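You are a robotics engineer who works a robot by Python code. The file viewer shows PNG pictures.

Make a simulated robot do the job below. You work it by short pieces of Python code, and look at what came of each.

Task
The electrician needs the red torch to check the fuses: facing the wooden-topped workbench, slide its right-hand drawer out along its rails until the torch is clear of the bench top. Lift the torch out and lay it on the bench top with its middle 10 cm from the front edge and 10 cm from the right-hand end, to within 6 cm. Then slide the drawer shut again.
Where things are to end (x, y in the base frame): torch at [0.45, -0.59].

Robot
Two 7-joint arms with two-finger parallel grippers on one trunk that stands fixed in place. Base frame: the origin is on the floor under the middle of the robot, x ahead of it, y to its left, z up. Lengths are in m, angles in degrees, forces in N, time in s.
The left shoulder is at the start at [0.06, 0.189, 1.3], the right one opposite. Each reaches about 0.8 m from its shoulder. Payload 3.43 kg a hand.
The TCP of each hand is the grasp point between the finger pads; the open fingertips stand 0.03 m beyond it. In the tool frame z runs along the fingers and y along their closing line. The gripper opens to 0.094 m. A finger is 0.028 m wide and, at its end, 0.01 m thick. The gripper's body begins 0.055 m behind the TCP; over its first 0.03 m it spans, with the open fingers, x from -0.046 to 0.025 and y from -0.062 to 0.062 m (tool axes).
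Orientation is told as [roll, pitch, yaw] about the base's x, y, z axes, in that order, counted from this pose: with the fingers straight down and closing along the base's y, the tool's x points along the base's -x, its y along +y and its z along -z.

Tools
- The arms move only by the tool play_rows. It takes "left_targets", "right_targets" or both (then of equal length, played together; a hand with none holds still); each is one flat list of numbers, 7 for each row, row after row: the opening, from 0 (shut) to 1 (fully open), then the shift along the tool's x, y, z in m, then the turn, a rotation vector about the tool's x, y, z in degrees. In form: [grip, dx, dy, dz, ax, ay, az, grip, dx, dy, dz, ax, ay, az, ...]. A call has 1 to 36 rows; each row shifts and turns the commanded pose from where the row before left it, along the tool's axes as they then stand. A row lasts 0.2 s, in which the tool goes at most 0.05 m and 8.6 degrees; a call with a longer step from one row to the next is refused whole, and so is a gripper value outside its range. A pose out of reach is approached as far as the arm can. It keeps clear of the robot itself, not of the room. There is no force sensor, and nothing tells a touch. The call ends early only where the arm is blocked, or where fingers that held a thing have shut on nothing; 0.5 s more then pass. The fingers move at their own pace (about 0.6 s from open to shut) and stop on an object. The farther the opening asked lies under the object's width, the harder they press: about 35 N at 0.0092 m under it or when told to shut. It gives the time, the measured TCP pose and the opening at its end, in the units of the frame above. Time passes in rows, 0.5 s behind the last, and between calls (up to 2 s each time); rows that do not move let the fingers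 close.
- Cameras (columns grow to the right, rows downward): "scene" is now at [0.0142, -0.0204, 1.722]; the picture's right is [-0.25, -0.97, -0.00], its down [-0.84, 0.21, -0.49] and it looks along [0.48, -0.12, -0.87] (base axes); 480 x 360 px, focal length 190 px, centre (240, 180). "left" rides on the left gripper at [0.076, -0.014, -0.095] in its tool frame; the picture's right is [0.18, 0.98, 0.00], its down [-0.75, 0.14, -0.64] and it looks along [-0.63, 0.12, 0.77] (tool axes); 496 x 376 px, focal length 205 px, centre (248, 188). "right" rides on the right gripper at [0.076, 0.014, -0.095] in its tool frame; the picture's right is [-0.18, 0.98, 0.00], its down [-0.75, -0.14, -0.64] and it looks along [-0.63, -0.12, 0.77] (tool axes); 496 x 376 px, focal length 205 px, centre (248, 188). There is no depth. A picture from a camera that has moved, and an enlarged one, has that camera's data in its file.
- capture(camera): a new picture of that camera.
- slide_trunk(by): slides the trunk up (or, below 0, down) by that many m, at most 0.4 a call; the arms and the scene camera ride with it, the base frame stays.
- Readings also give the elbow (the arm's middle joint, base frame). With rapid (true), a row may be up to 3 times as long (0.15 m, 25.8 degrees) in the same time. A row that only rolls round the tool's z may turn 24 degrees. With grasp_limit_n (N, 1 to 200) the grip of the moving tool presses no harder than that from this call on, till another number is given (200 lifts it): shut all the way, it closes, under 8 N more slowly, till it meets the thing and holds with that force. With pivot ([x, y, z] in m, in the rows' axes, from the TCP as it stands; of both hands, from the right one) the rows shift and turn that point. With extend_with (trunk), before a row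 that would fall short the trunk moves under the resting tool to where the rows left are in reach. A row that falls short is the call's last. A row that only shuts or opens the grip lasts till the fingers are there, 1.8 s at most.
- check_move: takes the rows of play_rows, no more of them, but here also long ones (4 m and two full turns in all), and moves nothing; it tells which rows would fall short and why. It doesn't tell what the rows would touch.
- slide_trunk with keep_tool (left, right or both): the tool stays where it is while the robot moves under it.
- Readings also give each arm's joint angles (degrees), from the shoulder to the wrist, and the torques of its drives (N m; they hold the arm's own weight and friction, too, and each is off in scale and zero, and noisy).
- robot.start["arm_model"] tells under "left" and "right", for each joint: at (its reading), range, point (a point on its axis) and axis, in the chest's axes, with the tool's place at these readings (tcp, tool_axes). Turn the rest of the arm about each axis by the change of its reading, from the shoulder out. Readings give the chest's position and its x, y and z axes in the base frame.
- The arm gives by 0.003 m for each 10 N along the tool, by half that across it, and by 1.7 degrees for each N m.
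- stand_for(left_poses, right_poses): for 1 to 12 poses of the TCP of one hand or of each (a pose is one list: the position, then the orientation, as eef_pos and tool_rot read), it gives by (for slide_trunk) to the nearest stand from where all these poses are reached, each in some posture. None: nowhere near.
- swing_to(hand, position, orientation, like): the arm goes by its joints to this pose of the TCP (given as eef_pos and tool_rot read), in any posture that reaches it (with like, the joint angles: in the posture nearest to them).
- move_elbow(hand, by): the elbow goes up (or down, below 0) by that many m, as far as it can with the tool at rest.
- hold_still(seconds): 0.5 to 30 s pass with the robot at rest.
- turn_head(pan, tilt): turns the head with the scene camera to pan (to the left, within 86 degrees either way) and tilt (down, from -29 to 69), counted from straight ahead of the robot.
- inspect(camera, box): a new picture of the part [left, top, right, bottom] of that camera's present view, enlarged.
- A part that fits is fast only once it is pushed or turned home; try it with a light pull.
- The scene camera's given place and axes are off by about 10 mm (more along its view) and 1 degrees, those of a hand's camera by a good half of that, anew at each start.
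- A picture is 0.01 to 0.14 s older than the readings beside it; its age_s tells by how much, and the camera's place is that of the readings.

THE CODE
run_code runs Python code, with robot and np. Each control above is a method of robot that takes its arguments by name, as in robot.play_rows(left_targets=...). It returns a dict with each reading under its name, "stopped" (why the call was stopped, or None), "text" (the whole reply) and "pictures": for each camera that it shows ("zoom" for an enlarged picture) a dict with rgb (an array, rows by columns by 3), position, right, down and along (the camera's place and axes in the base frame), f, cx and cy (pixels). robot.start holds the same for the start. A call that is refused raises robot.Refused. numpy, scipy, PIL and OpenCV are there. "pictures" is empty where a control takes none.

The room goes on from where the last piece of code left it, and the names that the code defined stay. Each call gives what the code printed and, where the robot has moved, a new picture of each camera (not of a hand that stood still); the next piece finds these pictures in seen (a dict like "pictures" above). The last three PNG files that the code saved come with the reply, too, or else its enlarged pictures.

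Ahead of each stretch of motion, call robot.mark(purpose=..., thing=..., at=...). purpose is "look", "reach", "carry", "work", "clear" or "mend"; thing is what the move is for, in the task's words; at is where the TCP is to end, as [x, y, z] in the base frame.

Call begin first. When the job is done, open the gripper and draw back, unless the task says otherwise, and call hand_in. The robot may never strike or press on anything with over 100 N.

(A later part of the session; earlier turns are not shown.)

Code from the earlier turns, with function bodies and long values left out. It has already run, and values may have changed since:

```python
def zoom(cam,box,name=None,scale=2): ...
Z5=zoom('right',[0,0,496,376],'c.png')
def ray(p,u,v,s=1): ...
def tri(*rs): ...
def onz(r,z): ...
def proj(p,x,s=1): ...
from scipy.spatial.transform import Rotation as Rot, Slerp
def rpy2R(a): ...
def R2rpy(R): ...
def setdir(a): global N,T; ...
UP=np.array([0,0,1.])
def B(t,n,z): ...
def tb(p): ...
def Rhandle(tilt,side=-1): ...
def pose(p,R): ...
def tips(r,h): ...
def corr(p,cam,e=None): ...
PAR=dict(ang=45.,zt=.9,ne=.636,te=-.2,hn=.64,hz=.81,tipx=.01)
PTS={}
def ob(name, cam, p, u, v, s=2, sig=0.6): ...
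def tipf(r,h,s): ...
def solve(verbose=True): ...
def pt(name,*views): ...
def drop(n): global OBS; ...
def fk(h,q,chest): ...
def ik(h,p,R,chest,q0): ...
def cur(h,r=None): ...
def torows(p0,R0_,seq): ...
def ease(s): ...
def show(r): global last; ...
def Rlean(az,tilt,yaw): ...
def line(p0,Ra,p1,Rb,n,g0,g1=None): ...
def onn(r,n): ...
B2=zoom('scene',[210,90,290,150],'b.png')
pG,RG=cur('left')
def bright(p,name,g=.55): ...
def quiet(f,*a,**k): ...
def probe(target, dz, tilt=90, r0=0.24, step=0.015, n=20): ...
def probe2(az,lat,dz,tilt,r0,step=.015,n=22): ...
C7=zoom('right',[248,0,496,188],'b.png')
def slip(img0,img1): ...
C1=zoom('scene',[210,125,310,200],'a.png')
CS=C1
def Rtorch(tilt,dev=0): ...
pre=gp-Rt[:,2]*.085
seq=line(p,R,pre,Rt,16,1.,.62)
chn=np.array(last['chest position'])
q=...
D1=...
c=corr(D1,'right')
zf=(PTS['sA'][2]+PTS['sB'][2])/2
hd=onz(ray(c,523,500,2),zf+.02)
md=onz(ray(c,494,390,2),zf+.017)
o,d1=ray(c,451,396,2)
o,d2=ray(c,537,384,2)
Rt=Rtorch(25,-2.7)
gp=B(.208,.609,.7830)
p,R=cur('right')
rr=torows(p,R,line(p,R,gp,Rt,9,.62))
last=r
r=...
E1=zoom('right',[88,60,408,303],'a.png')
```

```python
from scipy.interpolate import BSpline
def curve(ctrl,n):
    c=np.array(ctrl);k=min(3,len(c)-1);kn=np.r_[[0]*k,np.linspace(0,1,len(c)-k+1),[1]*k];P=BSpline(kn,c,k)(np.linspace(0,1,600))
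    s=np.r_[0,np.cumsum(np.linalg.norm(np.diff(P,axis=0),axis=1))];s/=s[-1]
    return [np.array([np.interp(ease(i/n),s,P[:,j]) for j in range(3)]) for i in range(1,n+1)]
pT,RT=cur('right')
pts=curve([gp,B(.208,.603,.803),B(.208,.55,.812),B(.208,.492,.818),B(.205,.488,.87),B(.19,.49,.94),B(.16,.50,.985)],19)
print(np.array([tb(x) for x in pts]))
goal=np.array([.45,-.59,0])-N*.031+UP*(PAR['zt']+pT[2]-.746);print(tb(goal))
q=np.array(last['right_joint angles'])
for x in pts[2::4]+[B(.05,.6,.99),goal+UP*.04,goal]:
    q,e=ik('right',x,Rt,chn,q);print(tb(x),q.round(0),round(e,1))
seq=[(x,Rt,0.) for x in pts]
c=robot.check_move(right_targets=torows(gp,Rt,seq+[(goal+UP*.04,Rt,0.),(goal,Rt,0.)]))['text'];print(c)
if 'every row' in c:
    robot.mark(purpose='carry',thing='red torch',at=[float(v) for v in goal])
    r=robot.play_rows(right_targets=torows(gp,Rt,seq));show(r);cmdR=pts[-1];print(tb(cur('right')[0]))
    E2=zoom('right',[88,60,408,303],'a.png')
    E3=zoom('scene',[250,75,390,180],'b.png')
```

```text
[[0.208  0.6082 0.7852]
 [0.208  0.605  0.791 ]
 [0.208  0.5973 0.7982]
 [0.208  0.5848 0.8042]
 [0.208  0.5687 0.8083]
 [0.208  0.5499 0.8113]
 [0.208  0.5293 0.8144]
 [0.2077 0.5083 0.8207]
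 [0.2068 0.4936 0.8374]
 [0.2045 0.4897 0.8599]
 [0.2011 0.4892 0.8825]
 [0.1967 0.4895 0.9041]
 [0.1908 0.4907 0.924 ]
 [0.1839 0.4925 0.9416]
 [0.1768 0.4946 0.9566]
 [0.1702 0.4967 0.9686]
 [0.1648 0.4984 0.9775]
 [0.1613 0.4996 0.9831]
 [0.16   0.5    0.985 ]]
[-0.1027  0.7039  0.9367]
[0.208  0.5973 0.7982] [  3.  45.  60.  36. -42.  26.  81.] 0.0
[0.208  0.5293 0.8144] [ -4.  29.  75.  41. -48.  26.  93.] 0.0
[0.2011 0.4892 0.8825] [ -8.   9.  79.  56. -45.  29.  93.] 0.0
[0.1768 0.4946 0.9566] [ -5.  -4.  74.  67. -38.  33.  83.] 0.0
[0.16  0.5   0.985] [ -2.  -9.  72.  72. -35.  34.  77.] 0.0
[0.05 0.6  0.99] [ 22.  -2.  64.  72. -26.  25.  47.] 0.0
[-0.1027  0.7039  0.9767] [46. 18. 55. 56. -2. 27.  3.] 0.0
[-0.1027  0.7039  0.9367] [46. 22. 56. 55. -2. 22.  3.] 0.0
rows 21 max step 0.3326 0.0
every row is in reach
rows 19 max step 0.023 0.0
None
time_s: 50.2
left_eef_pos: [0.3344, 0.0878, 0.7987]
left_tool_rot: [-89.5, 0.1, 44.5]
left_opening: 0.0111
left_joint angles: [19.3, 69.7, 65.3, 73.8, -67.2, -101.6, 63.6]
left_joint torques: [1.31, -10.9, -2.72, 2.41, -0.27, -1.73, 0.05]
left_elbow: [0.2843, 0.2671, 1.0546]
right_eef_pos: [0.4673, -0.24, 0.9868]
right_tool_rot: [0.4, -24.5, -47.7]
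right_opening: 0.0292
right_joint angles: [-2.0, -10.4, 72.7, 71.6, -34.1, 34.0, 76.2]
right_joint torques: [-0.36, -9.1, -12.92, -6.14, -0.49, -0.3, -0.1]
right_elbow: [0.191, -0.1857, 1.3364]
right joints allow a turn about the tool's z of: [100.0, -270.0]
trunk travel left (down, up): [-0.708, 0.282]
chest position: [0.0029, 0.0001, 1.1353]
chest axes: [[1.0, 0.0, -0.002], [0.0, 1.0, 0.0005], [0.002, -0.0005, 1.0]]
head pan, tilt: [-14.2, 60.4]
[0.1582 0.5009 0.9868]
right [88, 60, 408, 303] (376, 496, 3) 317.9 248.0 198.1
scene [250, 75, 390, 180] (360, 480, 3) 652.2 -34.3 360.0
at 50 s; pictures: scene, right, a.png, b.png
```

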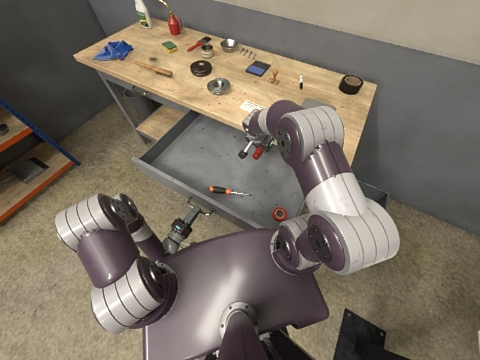

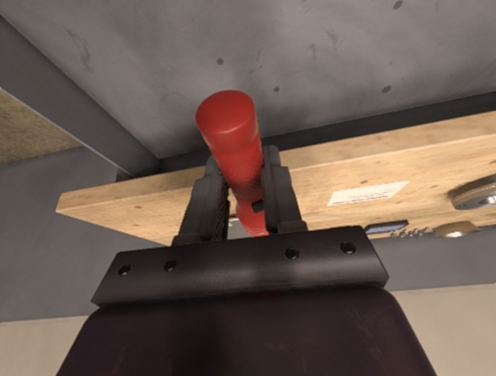

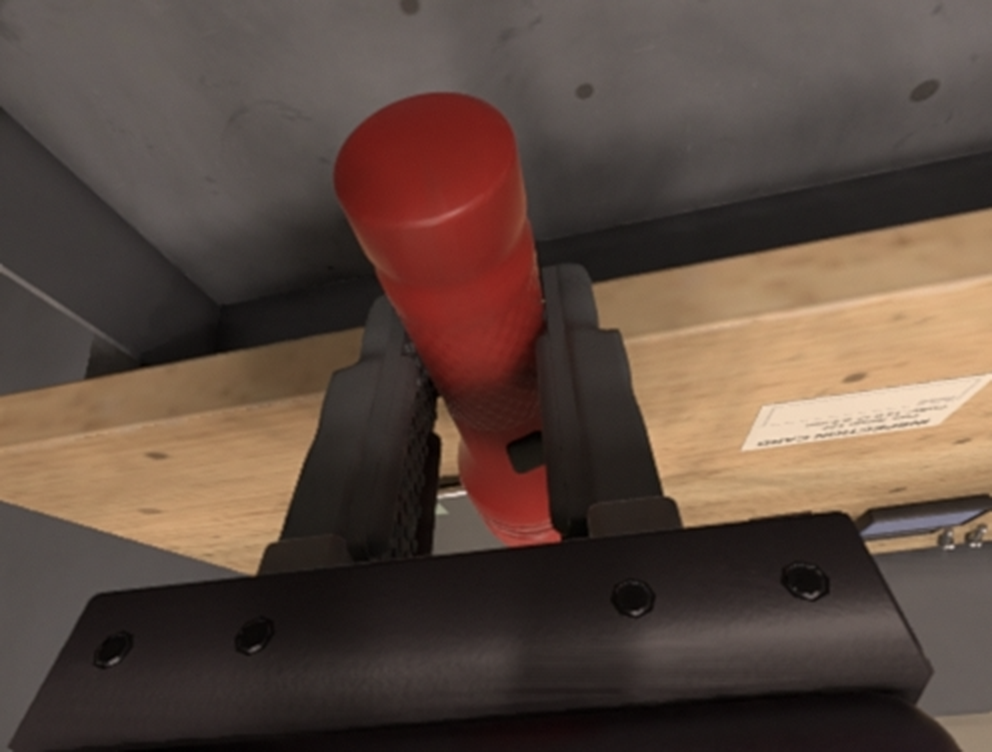

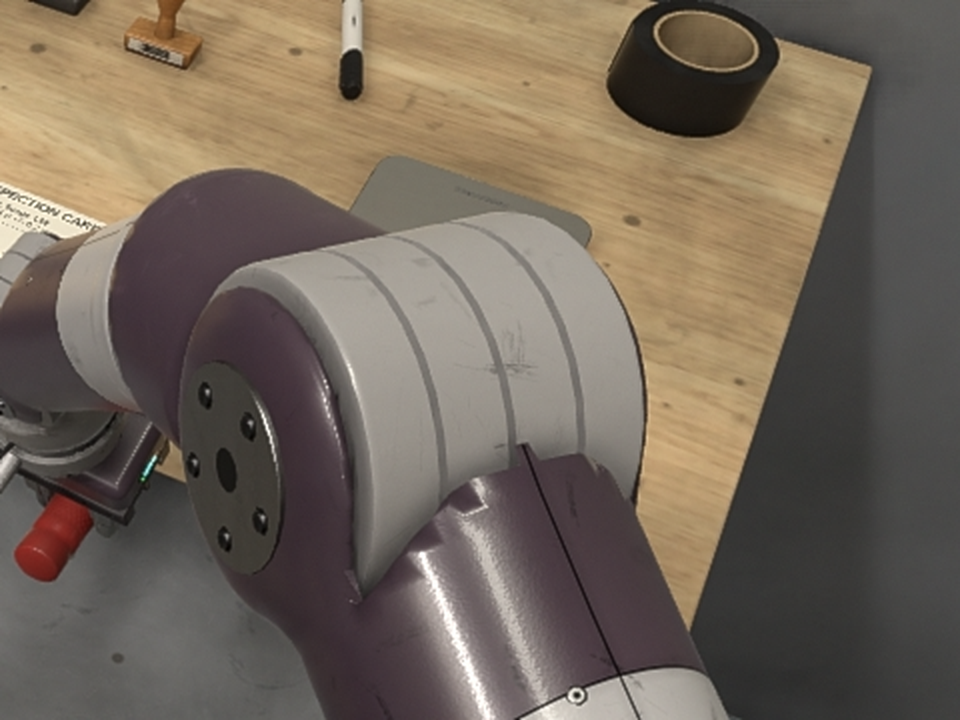

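```python
ob('topcard','right',E2,764,407);ob('topcard2','right',E2,742,450);ob('#edge','right',E2,100,433);ob('#edge','right',E2,900,293)
ob('#end','right',seen['right'],55.5,210,1);ob('#end','scene',E3,871,68);ob('#end','scene',E3,693,625)
solve()
cs=corr(seen['scene'],'scene');print('scale corners',tb(onz(ray(cs,326,132),.915)),tb(onz(ray(cs,336,108),.915)))
zf=(PTS['sA'][2]+PTS['sB'][2])/2
goal=np.array([.45,-.59,0])-N*.029+UP*(PAR['zt']+pT[2]-zf);g=tb(goal);print(g)
assert abs(g[2]-.937)<.004
pts=curve([cmdR,B(.07,.56,1.0),B(g[0]+.03,g[1]-.02,.995),B(g[0],g[1],.975),goal],21)
robot.mark(purpose='carry',thing='red torch',at=[float(v) for v in goal])
r=robot.play_rows(right_targets=torows(cmdR,Rt,[(x,Rt,0.) for x in pts]));show(r);cmdR=pts[-1];print(tb(cur('right')[0]))
E4=zoom('right',[88,60,408,303],'a.png')
```

```text
{'ang': (45.2856, 0.1873), 'zt': (0.8995, 0.0014), 'ne': (0.6415, 0.0011), 'te': (-0.2002, 0.0025), 'hn': (0.6541, 0.0017), 'hz': (0.8009, 0.0012), 'tipx': (0.0135, 0.0012)}
topcard [0.2762 0.7424 0.9001]
topcard2 [0.2731 0.8178 0.8997]
k1 [0.3132 0.8279 0.2609]
k2 [0.2439 0.8552 0.2521]
stamp [0.3344 1.0346 0.9641]
bend [0.243  0.6551 0.8056]
scale [0.1182 0.7846 0.9055]
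topknot [1.1132 0.8694 0.8994]
mid [0.2945 0.6561 0.798 ]
footR [0.2294 0.6944 0.8009]
footL [0.3576 0.693  0.8005]
sA [0.128  0.5596 0.7479]
sB [0.3952 0.6863 0.7434]
sw [0.2113 0.6454 0.7813]
tail [0.2105 0.5616 0.7602]
scene [-0.0009 -0.0017 -0.0165] [0.7923 1.0943 0.5343]
left [-0.0051  0.0026 -0.0046] [-0.0309 -0.279   0.0614]
right [ 0.0027 -0.0026 -0.0118] [ 0.0293  0.2435 -0.5433]
scale corners [-0.0469  0.7888  0.915 ] [-0.0424  0.9822  0.915 ]
[-0.1027  0.7059  0.9364]
rows 21 max step 0.0261 0.0
None
time_s: 54.9
left_eef_pos: [0.3344, 0.0879, 0.7988]
left_tool_rot: [-89.4, -0.1, 44.5]
left_opening: 0.0111
left_joint angles: [19.5, 69.6, 65.2, 73.8, -67.5, -101.3, 63.6]
left_joint torques: [1.15, -9.86, -2.09, 2.68, -0.59, -1.18, 0.06]
left_elbow: [0.2871, 0.268, 1.0545]
right_eef_pos: [0.429, -0.5714, 0.9358]
right_tool_rot: [0.2, -25.0, -47.6]
right_opening: 0.0292
right_joint angles: [46.0, 24.2, 50.4, 60.6, -1.1, 19.8, 2.7]
right_joint torques: [-0.32, -12.72, -12.59, -5.76, -0.09, -0.68, -0.12]
right_elbow: [0.2186, -0.3511, 1.2885]
right joints allow a turn about the tool's z of: [170.0, -170.0]
trunk travel left (down, up): [-0.708, 0.282]
chest position: [0.0027, -0.0009, 1.1373]
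chest axes: [[1.0, 0.0, -0.0018], [0.0, 1.0, 0.0009], [0.0018, -0.0009, 1.0]]
head pan, tilt: [-14.2, 60.4]
[-0.1042  0.7069  0.9358]
right [88, 60, 408, 303] (376, 496, 3) 317.9 248.0 198.1
at 55 s; pictures: scene, right, a.png
```

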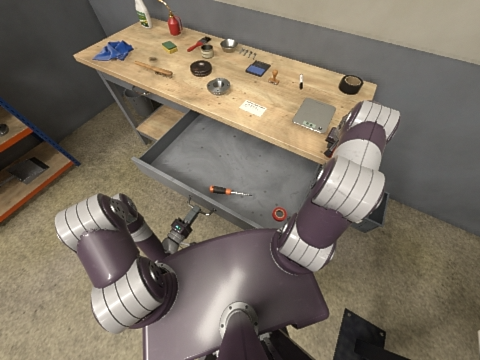

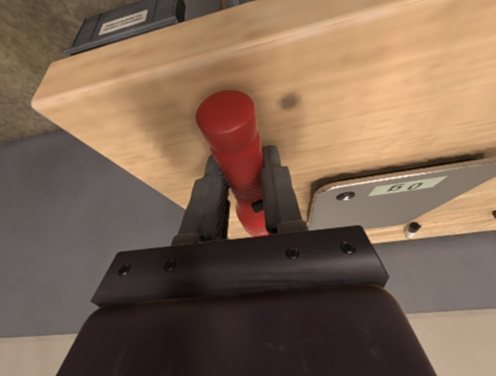

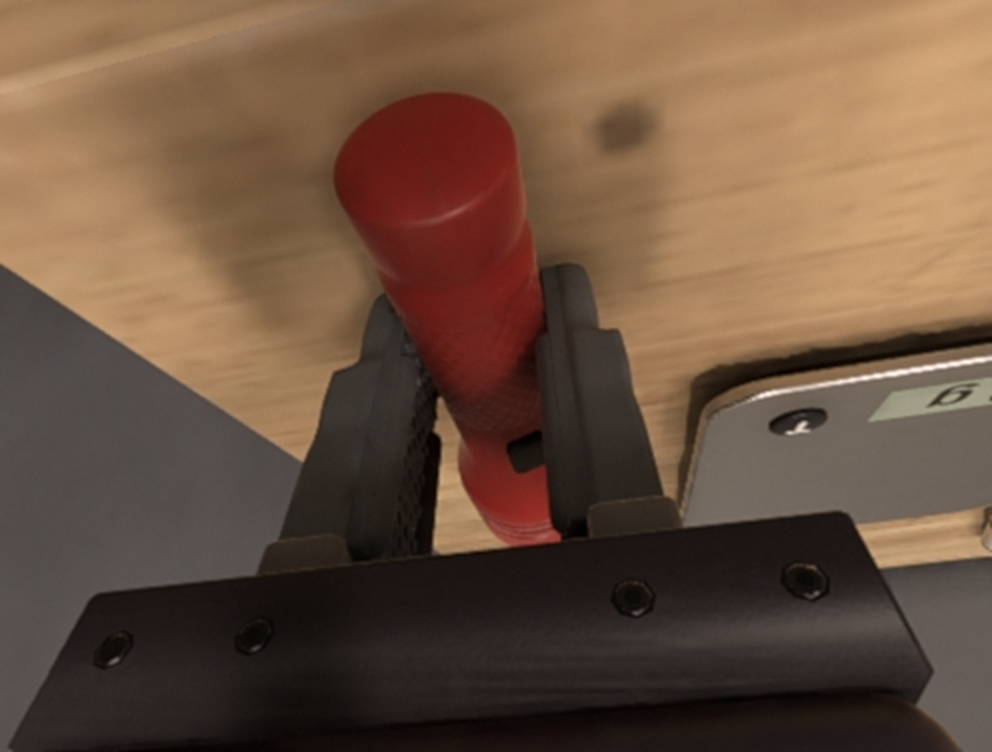

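```python
k=tri(ray(corr(Z5,'right'),376,267,2),ray(corr(E4,'right'),625,127,2),ray(corr(E2,'right'),155,456,2));print(tb(k[0]),k[1])
full=dict(E1,f=205.4,cx=248.,cy=188.)
k=tri(ray(corr(full,'right'),83.5,122.5),ray(corr(D1,'right'),178,265,2),ray(corr(CS,'scene'),549,440,2));print(tb(k[0]),k[1])
print(np.abs(E4['rgb'].astype(int)-E2['rgb'])[60:140,190:250].mean())
def red(p):
    a=p['rgb'].astype(float);m=(a[...,0]>2.2*a[...,1])&(a[...,0]>60);m[150:]=0;y,x=np.nonzero(m);return x.mean(),y.mean(),y.min(),m.sum()
print(red(E1),red(E2),red(E4))
```

```text
[-0.0676  0.6759  0.9007] [0.0007373692121808787, 0.0013015033799928296, 0.0016356834042563853]
[0.128  0.5598 0.7481] [0.00029013040636197807, 0.0002953615435585814, 5.4365121043270625e-06]
10.62111111111111
(np.float64(219.70077576653122), np.float64(99.83413372737347), np.int64(47), np.int64(8121)) (np.float64(219.28758169934642), np.float64(99.68200100553042), np.int64(47), np.int64(7956)) (np.float64(219.71227717800653), np.float64(99.44162691438613), np.int64(47), np.int64(7966))
at 55 s; pictures: none, as the robot has not moved
```

```python
robot.mark(purpose='clear',thing='red torch',at=[float(v) for v in cmdR])
pn=cmdR-UP*.0008
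r=robot.play_rows(right_targets=torows(cmdR,Rt,[(pn,Rt,g) for g in (.22,.29,.35,.45,.56)]));last=r;cmdR=pn
print(r['right_opening'],tb(cur('right')[0]),r['stopped'])
E5=zoom('right',[88,60,408,303],'a.png');print(red(E5))
```

```text
rows 5 max step 0.0008 0.0
0.0524 [-0.1029  0.7075  0.9333] None
right [88, 60, 408, 303] (376, 496, 3) 317.9 248.0 198.1
(np.float64(218.2828232971372), np.float64(100.23852418558737), np.int64(48), np.int64(8104))
at 56 s; pictures: scene, right, a.png
```

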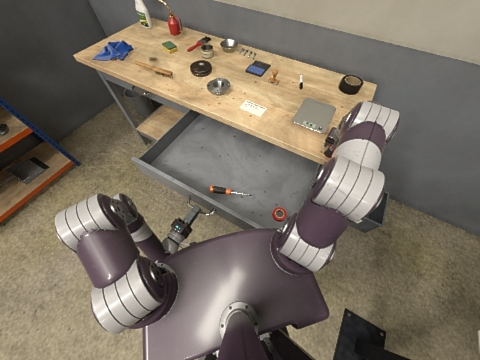

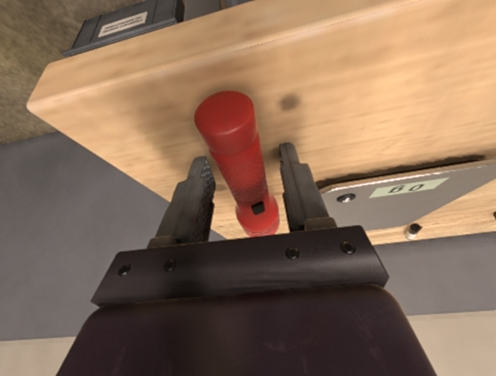

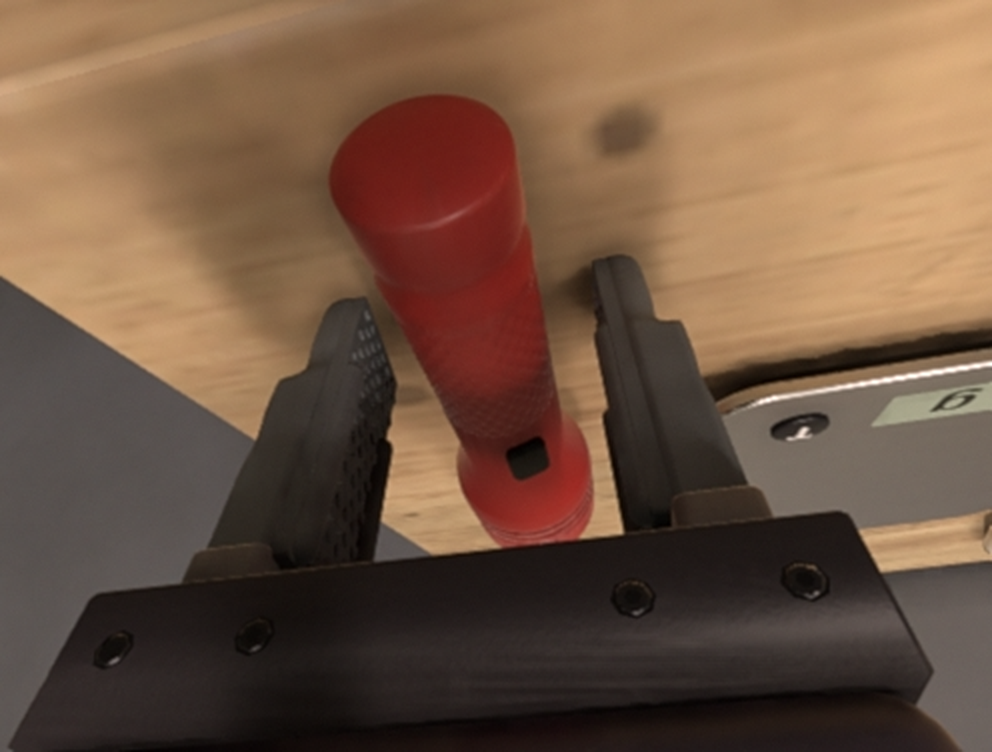

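```python
p,R=cur('right');pe=B(-.10,.61,1.19);n=14
pts=curve([p,p-Rt[:,2]*.06,p-Rt[:,2]*.14,pe],n);sl=Slerp([0,1],Rot.from_matrix([Rt,Rtorch(35,-2.7)]))
seq=[(x,sl(ease((i+1-3)/(n-3))).as_matrix(),.56+.44*ease((i-3)/8)) for i,x in enumerate(pts)]
rr=torows(p,Rt,seq);c=robot.check_move(right_targets=rr)['text'];print(c)
assert 'every row' in c
robot.mark(purpose='clear',thing='red torch',at=[float(v) for v in pe])
r=robot.play_rows(right_targets=rr);last=r;print(r['stopped'],tb(cur('right')[0]))
p,R=cur('left');rail=(pG-p)/np.linalg.norm(pG-p);print(rail,N);pe=p+rail*.26
rl=torows(p,R,line(p,R,pe,RG,19,0.));c=robot.check_move(left_targets=rl)['text'];print(c)
assert 'every row' in c
robot.mark(purpose='work',thing='right-hand drawer',at=[float(v) for v in pe])
r=robot.play_rows(left_targets=rl);show(r);print(tb(cur('left')[0]),tb(pe))
```

```text
rows 14 max step 0.0293 1.36
every row is in reach
None [-0.1023  0.6106  1.191 ]
[ 0.7066 -0.7076 -0.0002] [ 0.7106 -0.7036  0.    ]
rows 19 max step 0.0205 0.03
every row is in reach
None
time_s: 63.6
left_eef_pos: [0.5164, -0.0939, 0.7981]
left_tool_rot: [-89.4, 0.0, 45.0]
left_opening: 0.0111
left_joint angles: [-24.0, 77.1, 40.3, 57.4, -21.0, -84.5, 91.8]
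left_joint torques: [-2.35, -22.53, -12.06, -3.89, -0.72, -2.96, -0.03]
left_elbow: [0.3131, 0.0729, 1.0674]
right_eef_pos: [0.3611, -0.5017, 1.1888]
right_tool_rot: [0.3, -34.7, -47.6]
right_opening: 0.0925
right_joint angles: [46.0, -17.9, 42.6, 84.7, -1.0, 35.8, 2.2]
right_joint torques: [-0.44, -6.27, -11.13, -7.0, -0.09, -0.88, -0.07]
right_elbow: [0.0938, -0.2245, 1.4163]
left joints allow a turn about the tool's z of: [260.0, -80.0]
trunk travel left (down, up): [-0.708, 0.282]
chest position: [0.0014, -0.0013, 1.1363]
chest axes: [[1.0, 0.0001, -0.002], [-0.0001, 1.0, 0.0002], [0.002, -0.0002, 1.0]]
head pan, tilt: [-14.2, 60.4]
[0.2966 0.433  0.7981] [0.2962 0.4357 0.7987]
at 64 s; pictures: scene, right, left
```

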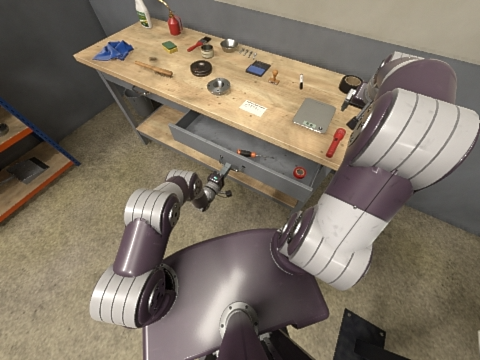

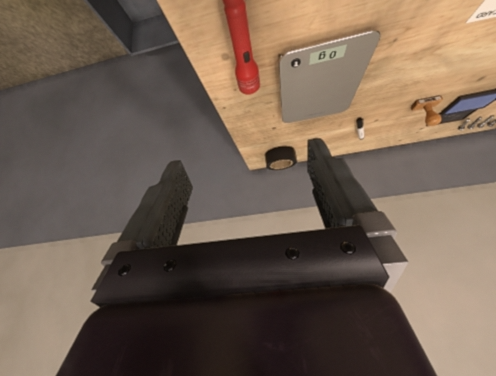

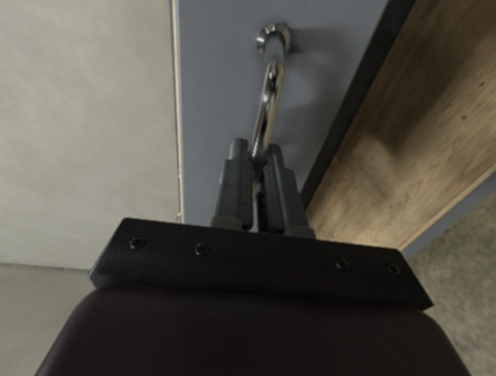

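```python
cmdL=pe.copy()
F1=zoom('scene',[300,110,390,178],'a.png')
robot.mark(purpose='work',thing='right-hand drawer',at=[float(v) for v in pG])
r=robot.slide_trunk(by=-.155,keep_tool='left');show(r);print(tb(cur('left')[0]),tb(cur('right')[0]))
p,R=cur('left')
print(robot.check_move(left_targets=torows(p,R,line(p,R,pG,RG,18,0.)))['text'])
F2=zoom('scene',[190,115,270,175],'b.png')
```

```text
scene [300, 110, 390, 178] (360, 480, 3) 1007.0 -315.9 370.6
None
time_s: 66.7
left_eef_pos: [0.5163, -0.0939, 0.7982]
left_tool_rot: [-89.1, 0.0, 44.9]
left_opening: 0.0111
left_joint angles: [-23.9, 43.1, 46.6, 82.3, -21.4, -81.7, 92.8]
left_joint torques: [-1.74, -20.15, -14.06, -4.63, -0.46, -2.91, 0.03]
left_elbow: [0.3028, 0.082, 1.0666]
right_eef_pos: [0.3611, -0.5004, 1.037]
right_tool_rot: [0.3, -34.7, -47.6]
right_opening: 0.0925
right_joint angles: [45.9, -19.0, 44.9, 83.2, -1.1, 36.0, 2.3]
right_joint torques: [-0.32, -6.06, -11.17, -6.7, -0.01, -0.93, -0.15]
right_elbow: [0.0946, -0.2249, 1.2633]
trunk travel left (down, up): [-0.553, 0.437]
chest position: [0.0025, -0.0001, 0.9838]
chest axes: [[1.0, 0.0001, -0.0019], [-0.0001, 1.0, 0.0004], [0.0019, -0.0004, 1.0]]
head pan, tilt: [-14.2, 60.4]
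[0.2965 0.433  0.7982] [-0.1015  0.6087  1.037 ]
rows 18 max step 0.0182 0.06
every row is in reach
scene [190, 115, 270, 175] (360, 480, 3) 1141.3 300.0 390.0
at 67 s; pictures: scene, right, a.png, b.png
```

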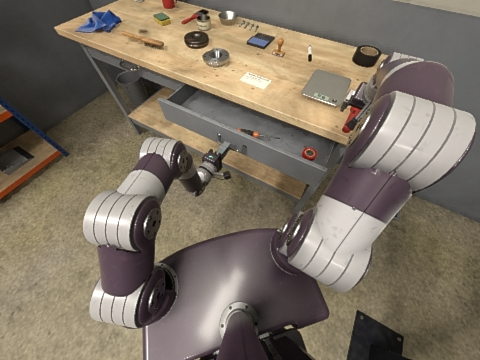

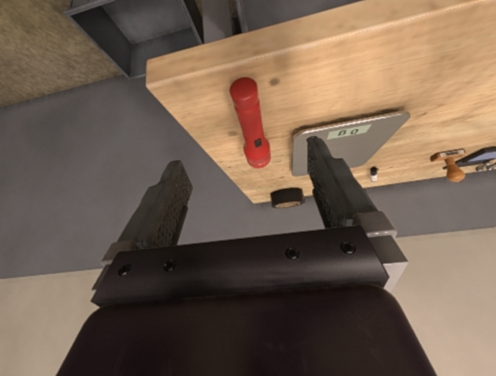

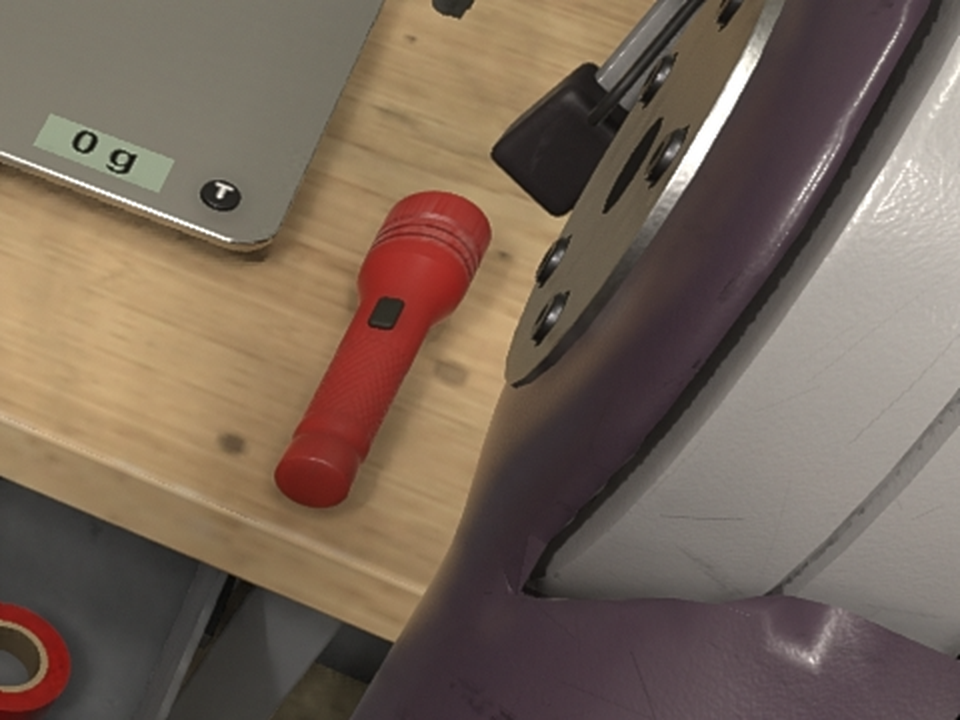

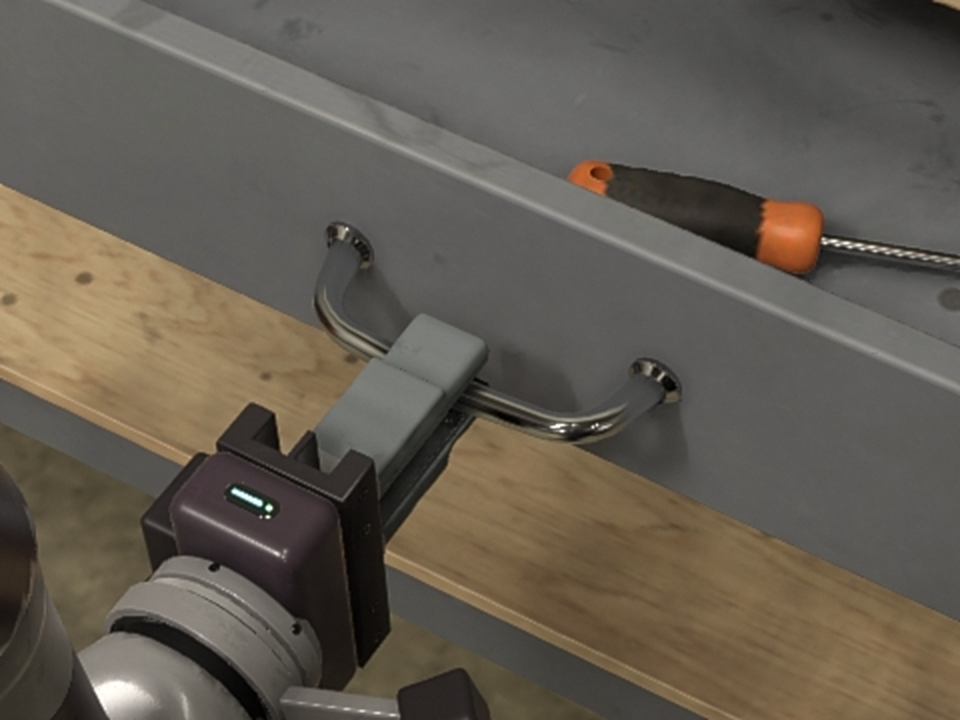

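```python
def foot(p,a,b): c=corr(p,'scene');return (onz(ray(c,*a,2),.8007)+onz(ray(c,*b,2),.8007))/2
f0=foot(B2,(668,331),(386,220));f1=foot(F2,(655,381),(350,246));rem=(f0-f1)@rail;p,R=cur('left')
print(tb(f0),tb(f1),rem,'slip',(pG-p)@rail-rem)
pe=pG-rail*((pG-p)@rail-rem)+rail*.004;print(tb(pe))
robot.mark(purpose='work',thing='right-hand drawer',at=[float(v) for v in pe])
r=robot.play_rows(left_targets=torows(cmdL,RG,line(cmdL,RG,pe,RG,19,0.)));show(r);cmdL=pe;print(tb(cur('left')[0]))
F3=zoom('scene',[210,90,290,150],'a.png')
F4=zoom('scene',[150,55,230,115],'b.png')
```

```text
[0.2921 0.6933 0.8007] [0.2925 0.4868 0.8007] 0.20648948762724748 slip 0.012643101080238028
[0.295  0.6434 0.7987]
rows 19 max step 0.0164 0.0
None
time_s: 70.9
left_eef_pos: [0.6644, -0.2418, 0.7992]
left_tool_rot: [-89.6, -0.1, 45.1]
left_opening: 0.0111
left_joint angles: [-32.0, 82.6, 12.7, 36.1, -19.2, -42.8, 104.1]
left_joint torques: [-5.16, -25.98, -15.8, -6.96, -0.34, -2.75, -0.04]
left_elbow: [0.3234, 0.0253, 0.9565]
right_eef_pos: [0.3621, -0.5017, 1.0342]
right_tool_rot: [0.3, -34.6, -47.6]
right_opening: 0.0925
right_joint angles: [46.1, -19.1, 45.0, 83.4, -0.8, 35.8, 1.9]
right_joint torques: [-0.24, -5.86, -11.17, -7.17, -0.05, -0.85, -0.11]
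right_elbow: [0.0946, -0.2249, 1.2633]
left joints allow a turn about the tool's z of: [280.0, -70.0]
trunk travel left (down, up): [-0.553, 0.437]
chest position: [0.0033, -0.0016, 0.9834]
chest axes: [[1.0, 0.0002, -0.0029], [-0.0002, 1.0, 0.0009], [0.0029, -0.0009, 1.0]]
head pan, tilt: [-14.2, 60.4]
[0.2956 0.6423 0.7992]
scene [210, 90, 290, 150] (360, 480, 3) 1141.3 180.0 540.0
scene [150, 55, 230, 115] (360, 480, 3) 1141.3 540.0 750.0
at 71 s; pictures: scene, left, a.png, b.png
```

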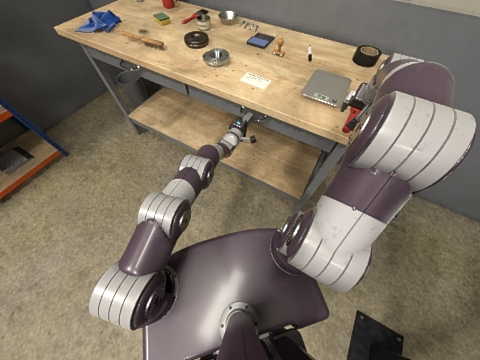

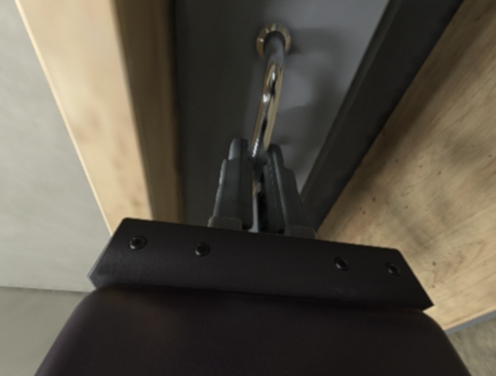

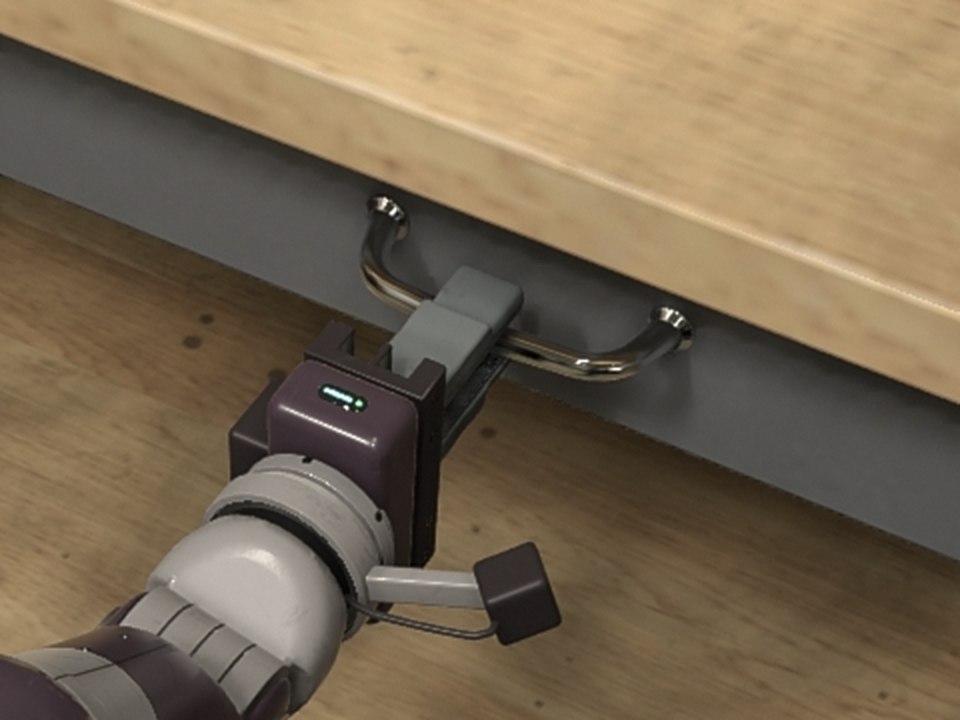

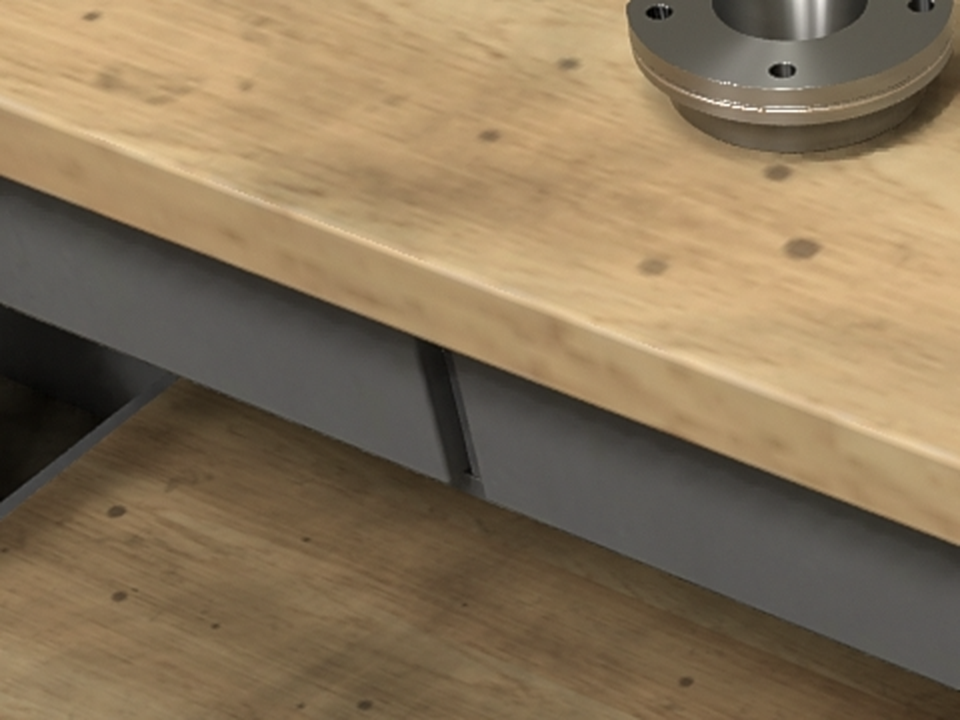

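```python
pe=cmdL-rail*.16;n=12
seq=[(cmdL,RG,.5)]+[(x,Q,.5+.5*ease((i-4)/6)) for i,(x,Q,_) in enumerate(line(cmdL,RG,pe,RG,n,.5))]
robot.mark(purpose='clear',thing='right-hand drawer',at=[float(v) for v in pe])
r=robot.play_rows(left_targets=torows(cmdL,RG,seq));show(r)
F5=zoom('scene',[210,90,290,150],'a.png')
F6=zoom('right',[120,30,360,212],'b.png')
F7=zoom('scene',[40,0,400,270],'c.png')
cr=corr(dict(F6,f=205.4,cx=248.,cy=188.),'right');cf=corr(F1,'scene')
tl=onz(ray(cf,312,480,2),.915);hd=onz(ray(cf,446,192,2),.945);print(tl,hd,(tl+hd)/2,tb((tl+hd)/2)-[PAR['te'],PAR['ne'],0])
print(proj(corr(F6,'right'),tl,2),proj(corr(F6,'right'),hd,2))
```

```text
rows 13 max step 0.0198 0.0
None
time_s: 74.4
left_eef_pos: [0.5517, -0.13, 0.802]
left_tool_rot: [-89.6, -0.1, 45.1]
left_opening: 0.0942
left_joint angles: [-26.7, 48.6, 41.7, 73.6, -19.0, -74.4, 95.1]
left_joint torques: [0.59, -16.44, -9.69, -2.11, 0.3, -1.12, 0.11]
left_elbow: [0.3075, 0.0641, 1.0514]
right_eef_pos: [0.3616, -0.5021, 1.0343]
right_tool_rot: [0.3, -34.6, -47.6]
right_opening: 0.0925
right_joint angles: [46.0, -18.9, 45.0, 83.2, -1.0, 35.9, 2.2]
right_joint torques: [-0.33, -6.52, -11.22, -6.82, -0.06, -0.86, -0.09]
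right_elbow: [0.0946, -0.2249, 1.2633]
left joints allow a turn about the tool's z of: [270.0, -70.0]
trunk travel left (down, up): [-0.553, 0.437]
chest position: [0.0014, -0.0013, 0.9831]
chest axes: [[1.0, 0.0, -0.0012], [0.0, 1.0, 0.0012], [0.0012, -0.0012, 1.0]]
head pan, tilt: [-14.2, 60.4]
scene [210, 90, 290, 150] (360, 480, 3) 1141.3 180.0 540.0
right [120, 30, 360, 212] (376, 496, 3) 424.4 264.5 326.4
scene [40, 0, 400, 270] (360, 480, 3) 253.6 266.7 240.0
[ 0.3984 -0.5342  0.915 ] [ 0.5075 -0.6445  0.945 ] [ 0.4529 -0.5893  0.93  ] [0.1001 0.095  0.93  ]
[524.3906 246.1591] [601.4629 570.2107]
at 74 s; pictures: scene, left, a.png, b.png, c.png
```

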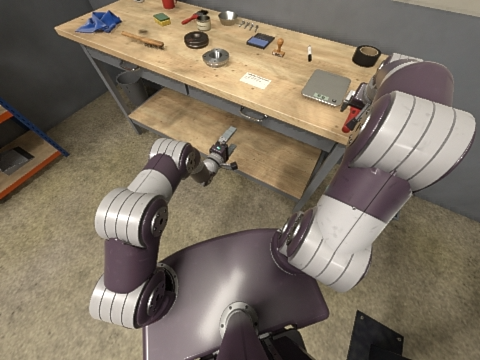

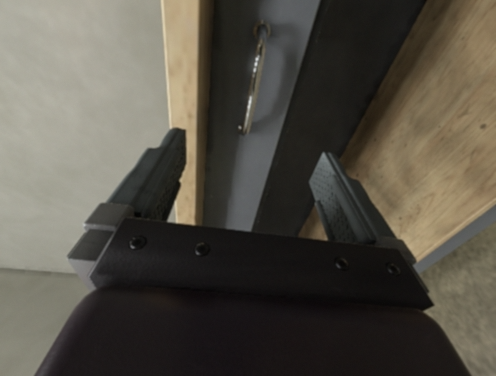

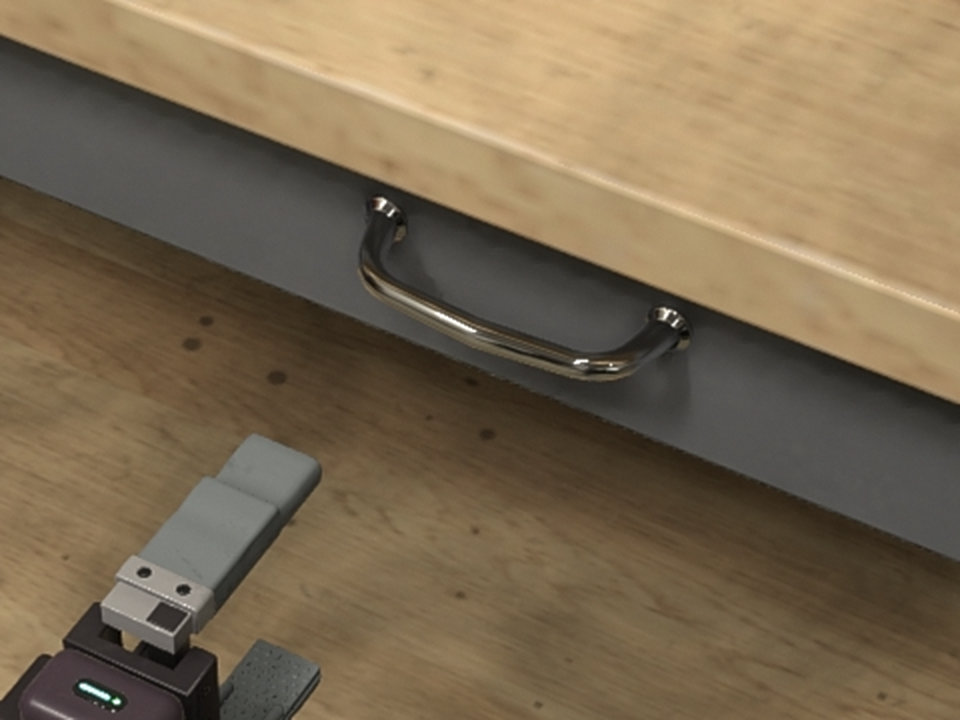

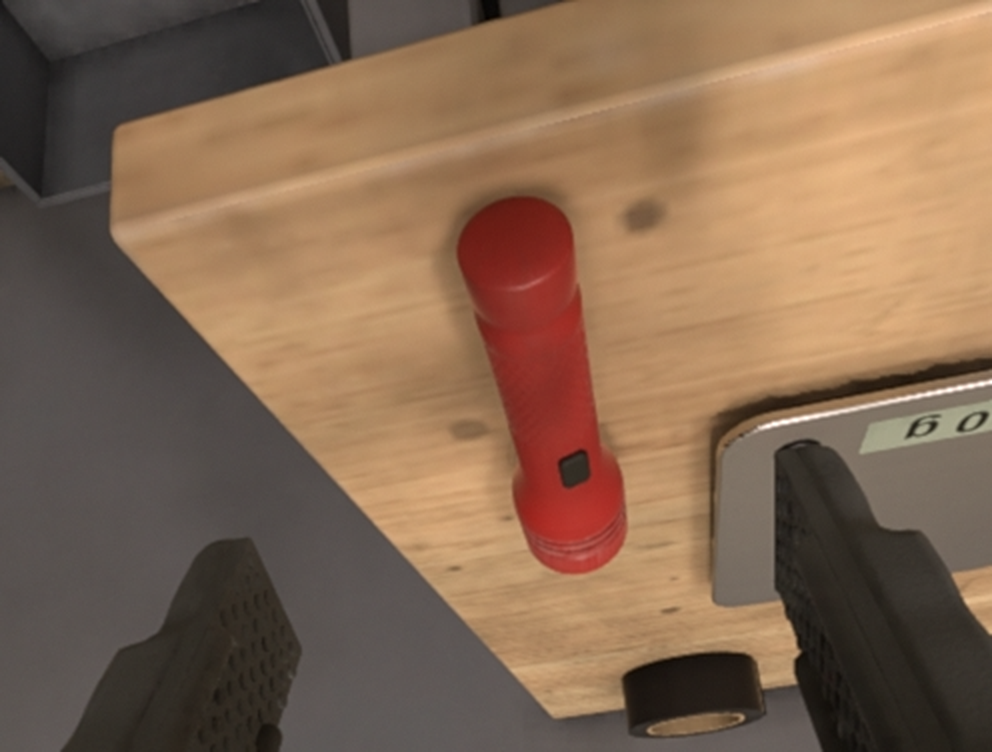

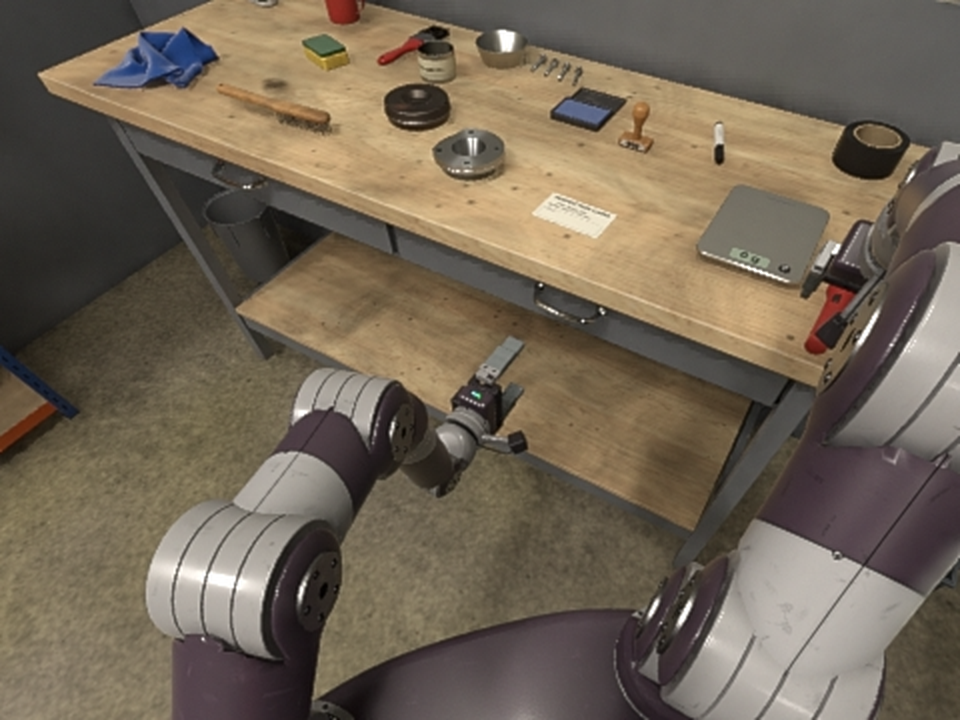

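Request:
hand_in()

```text
Handed in.
```

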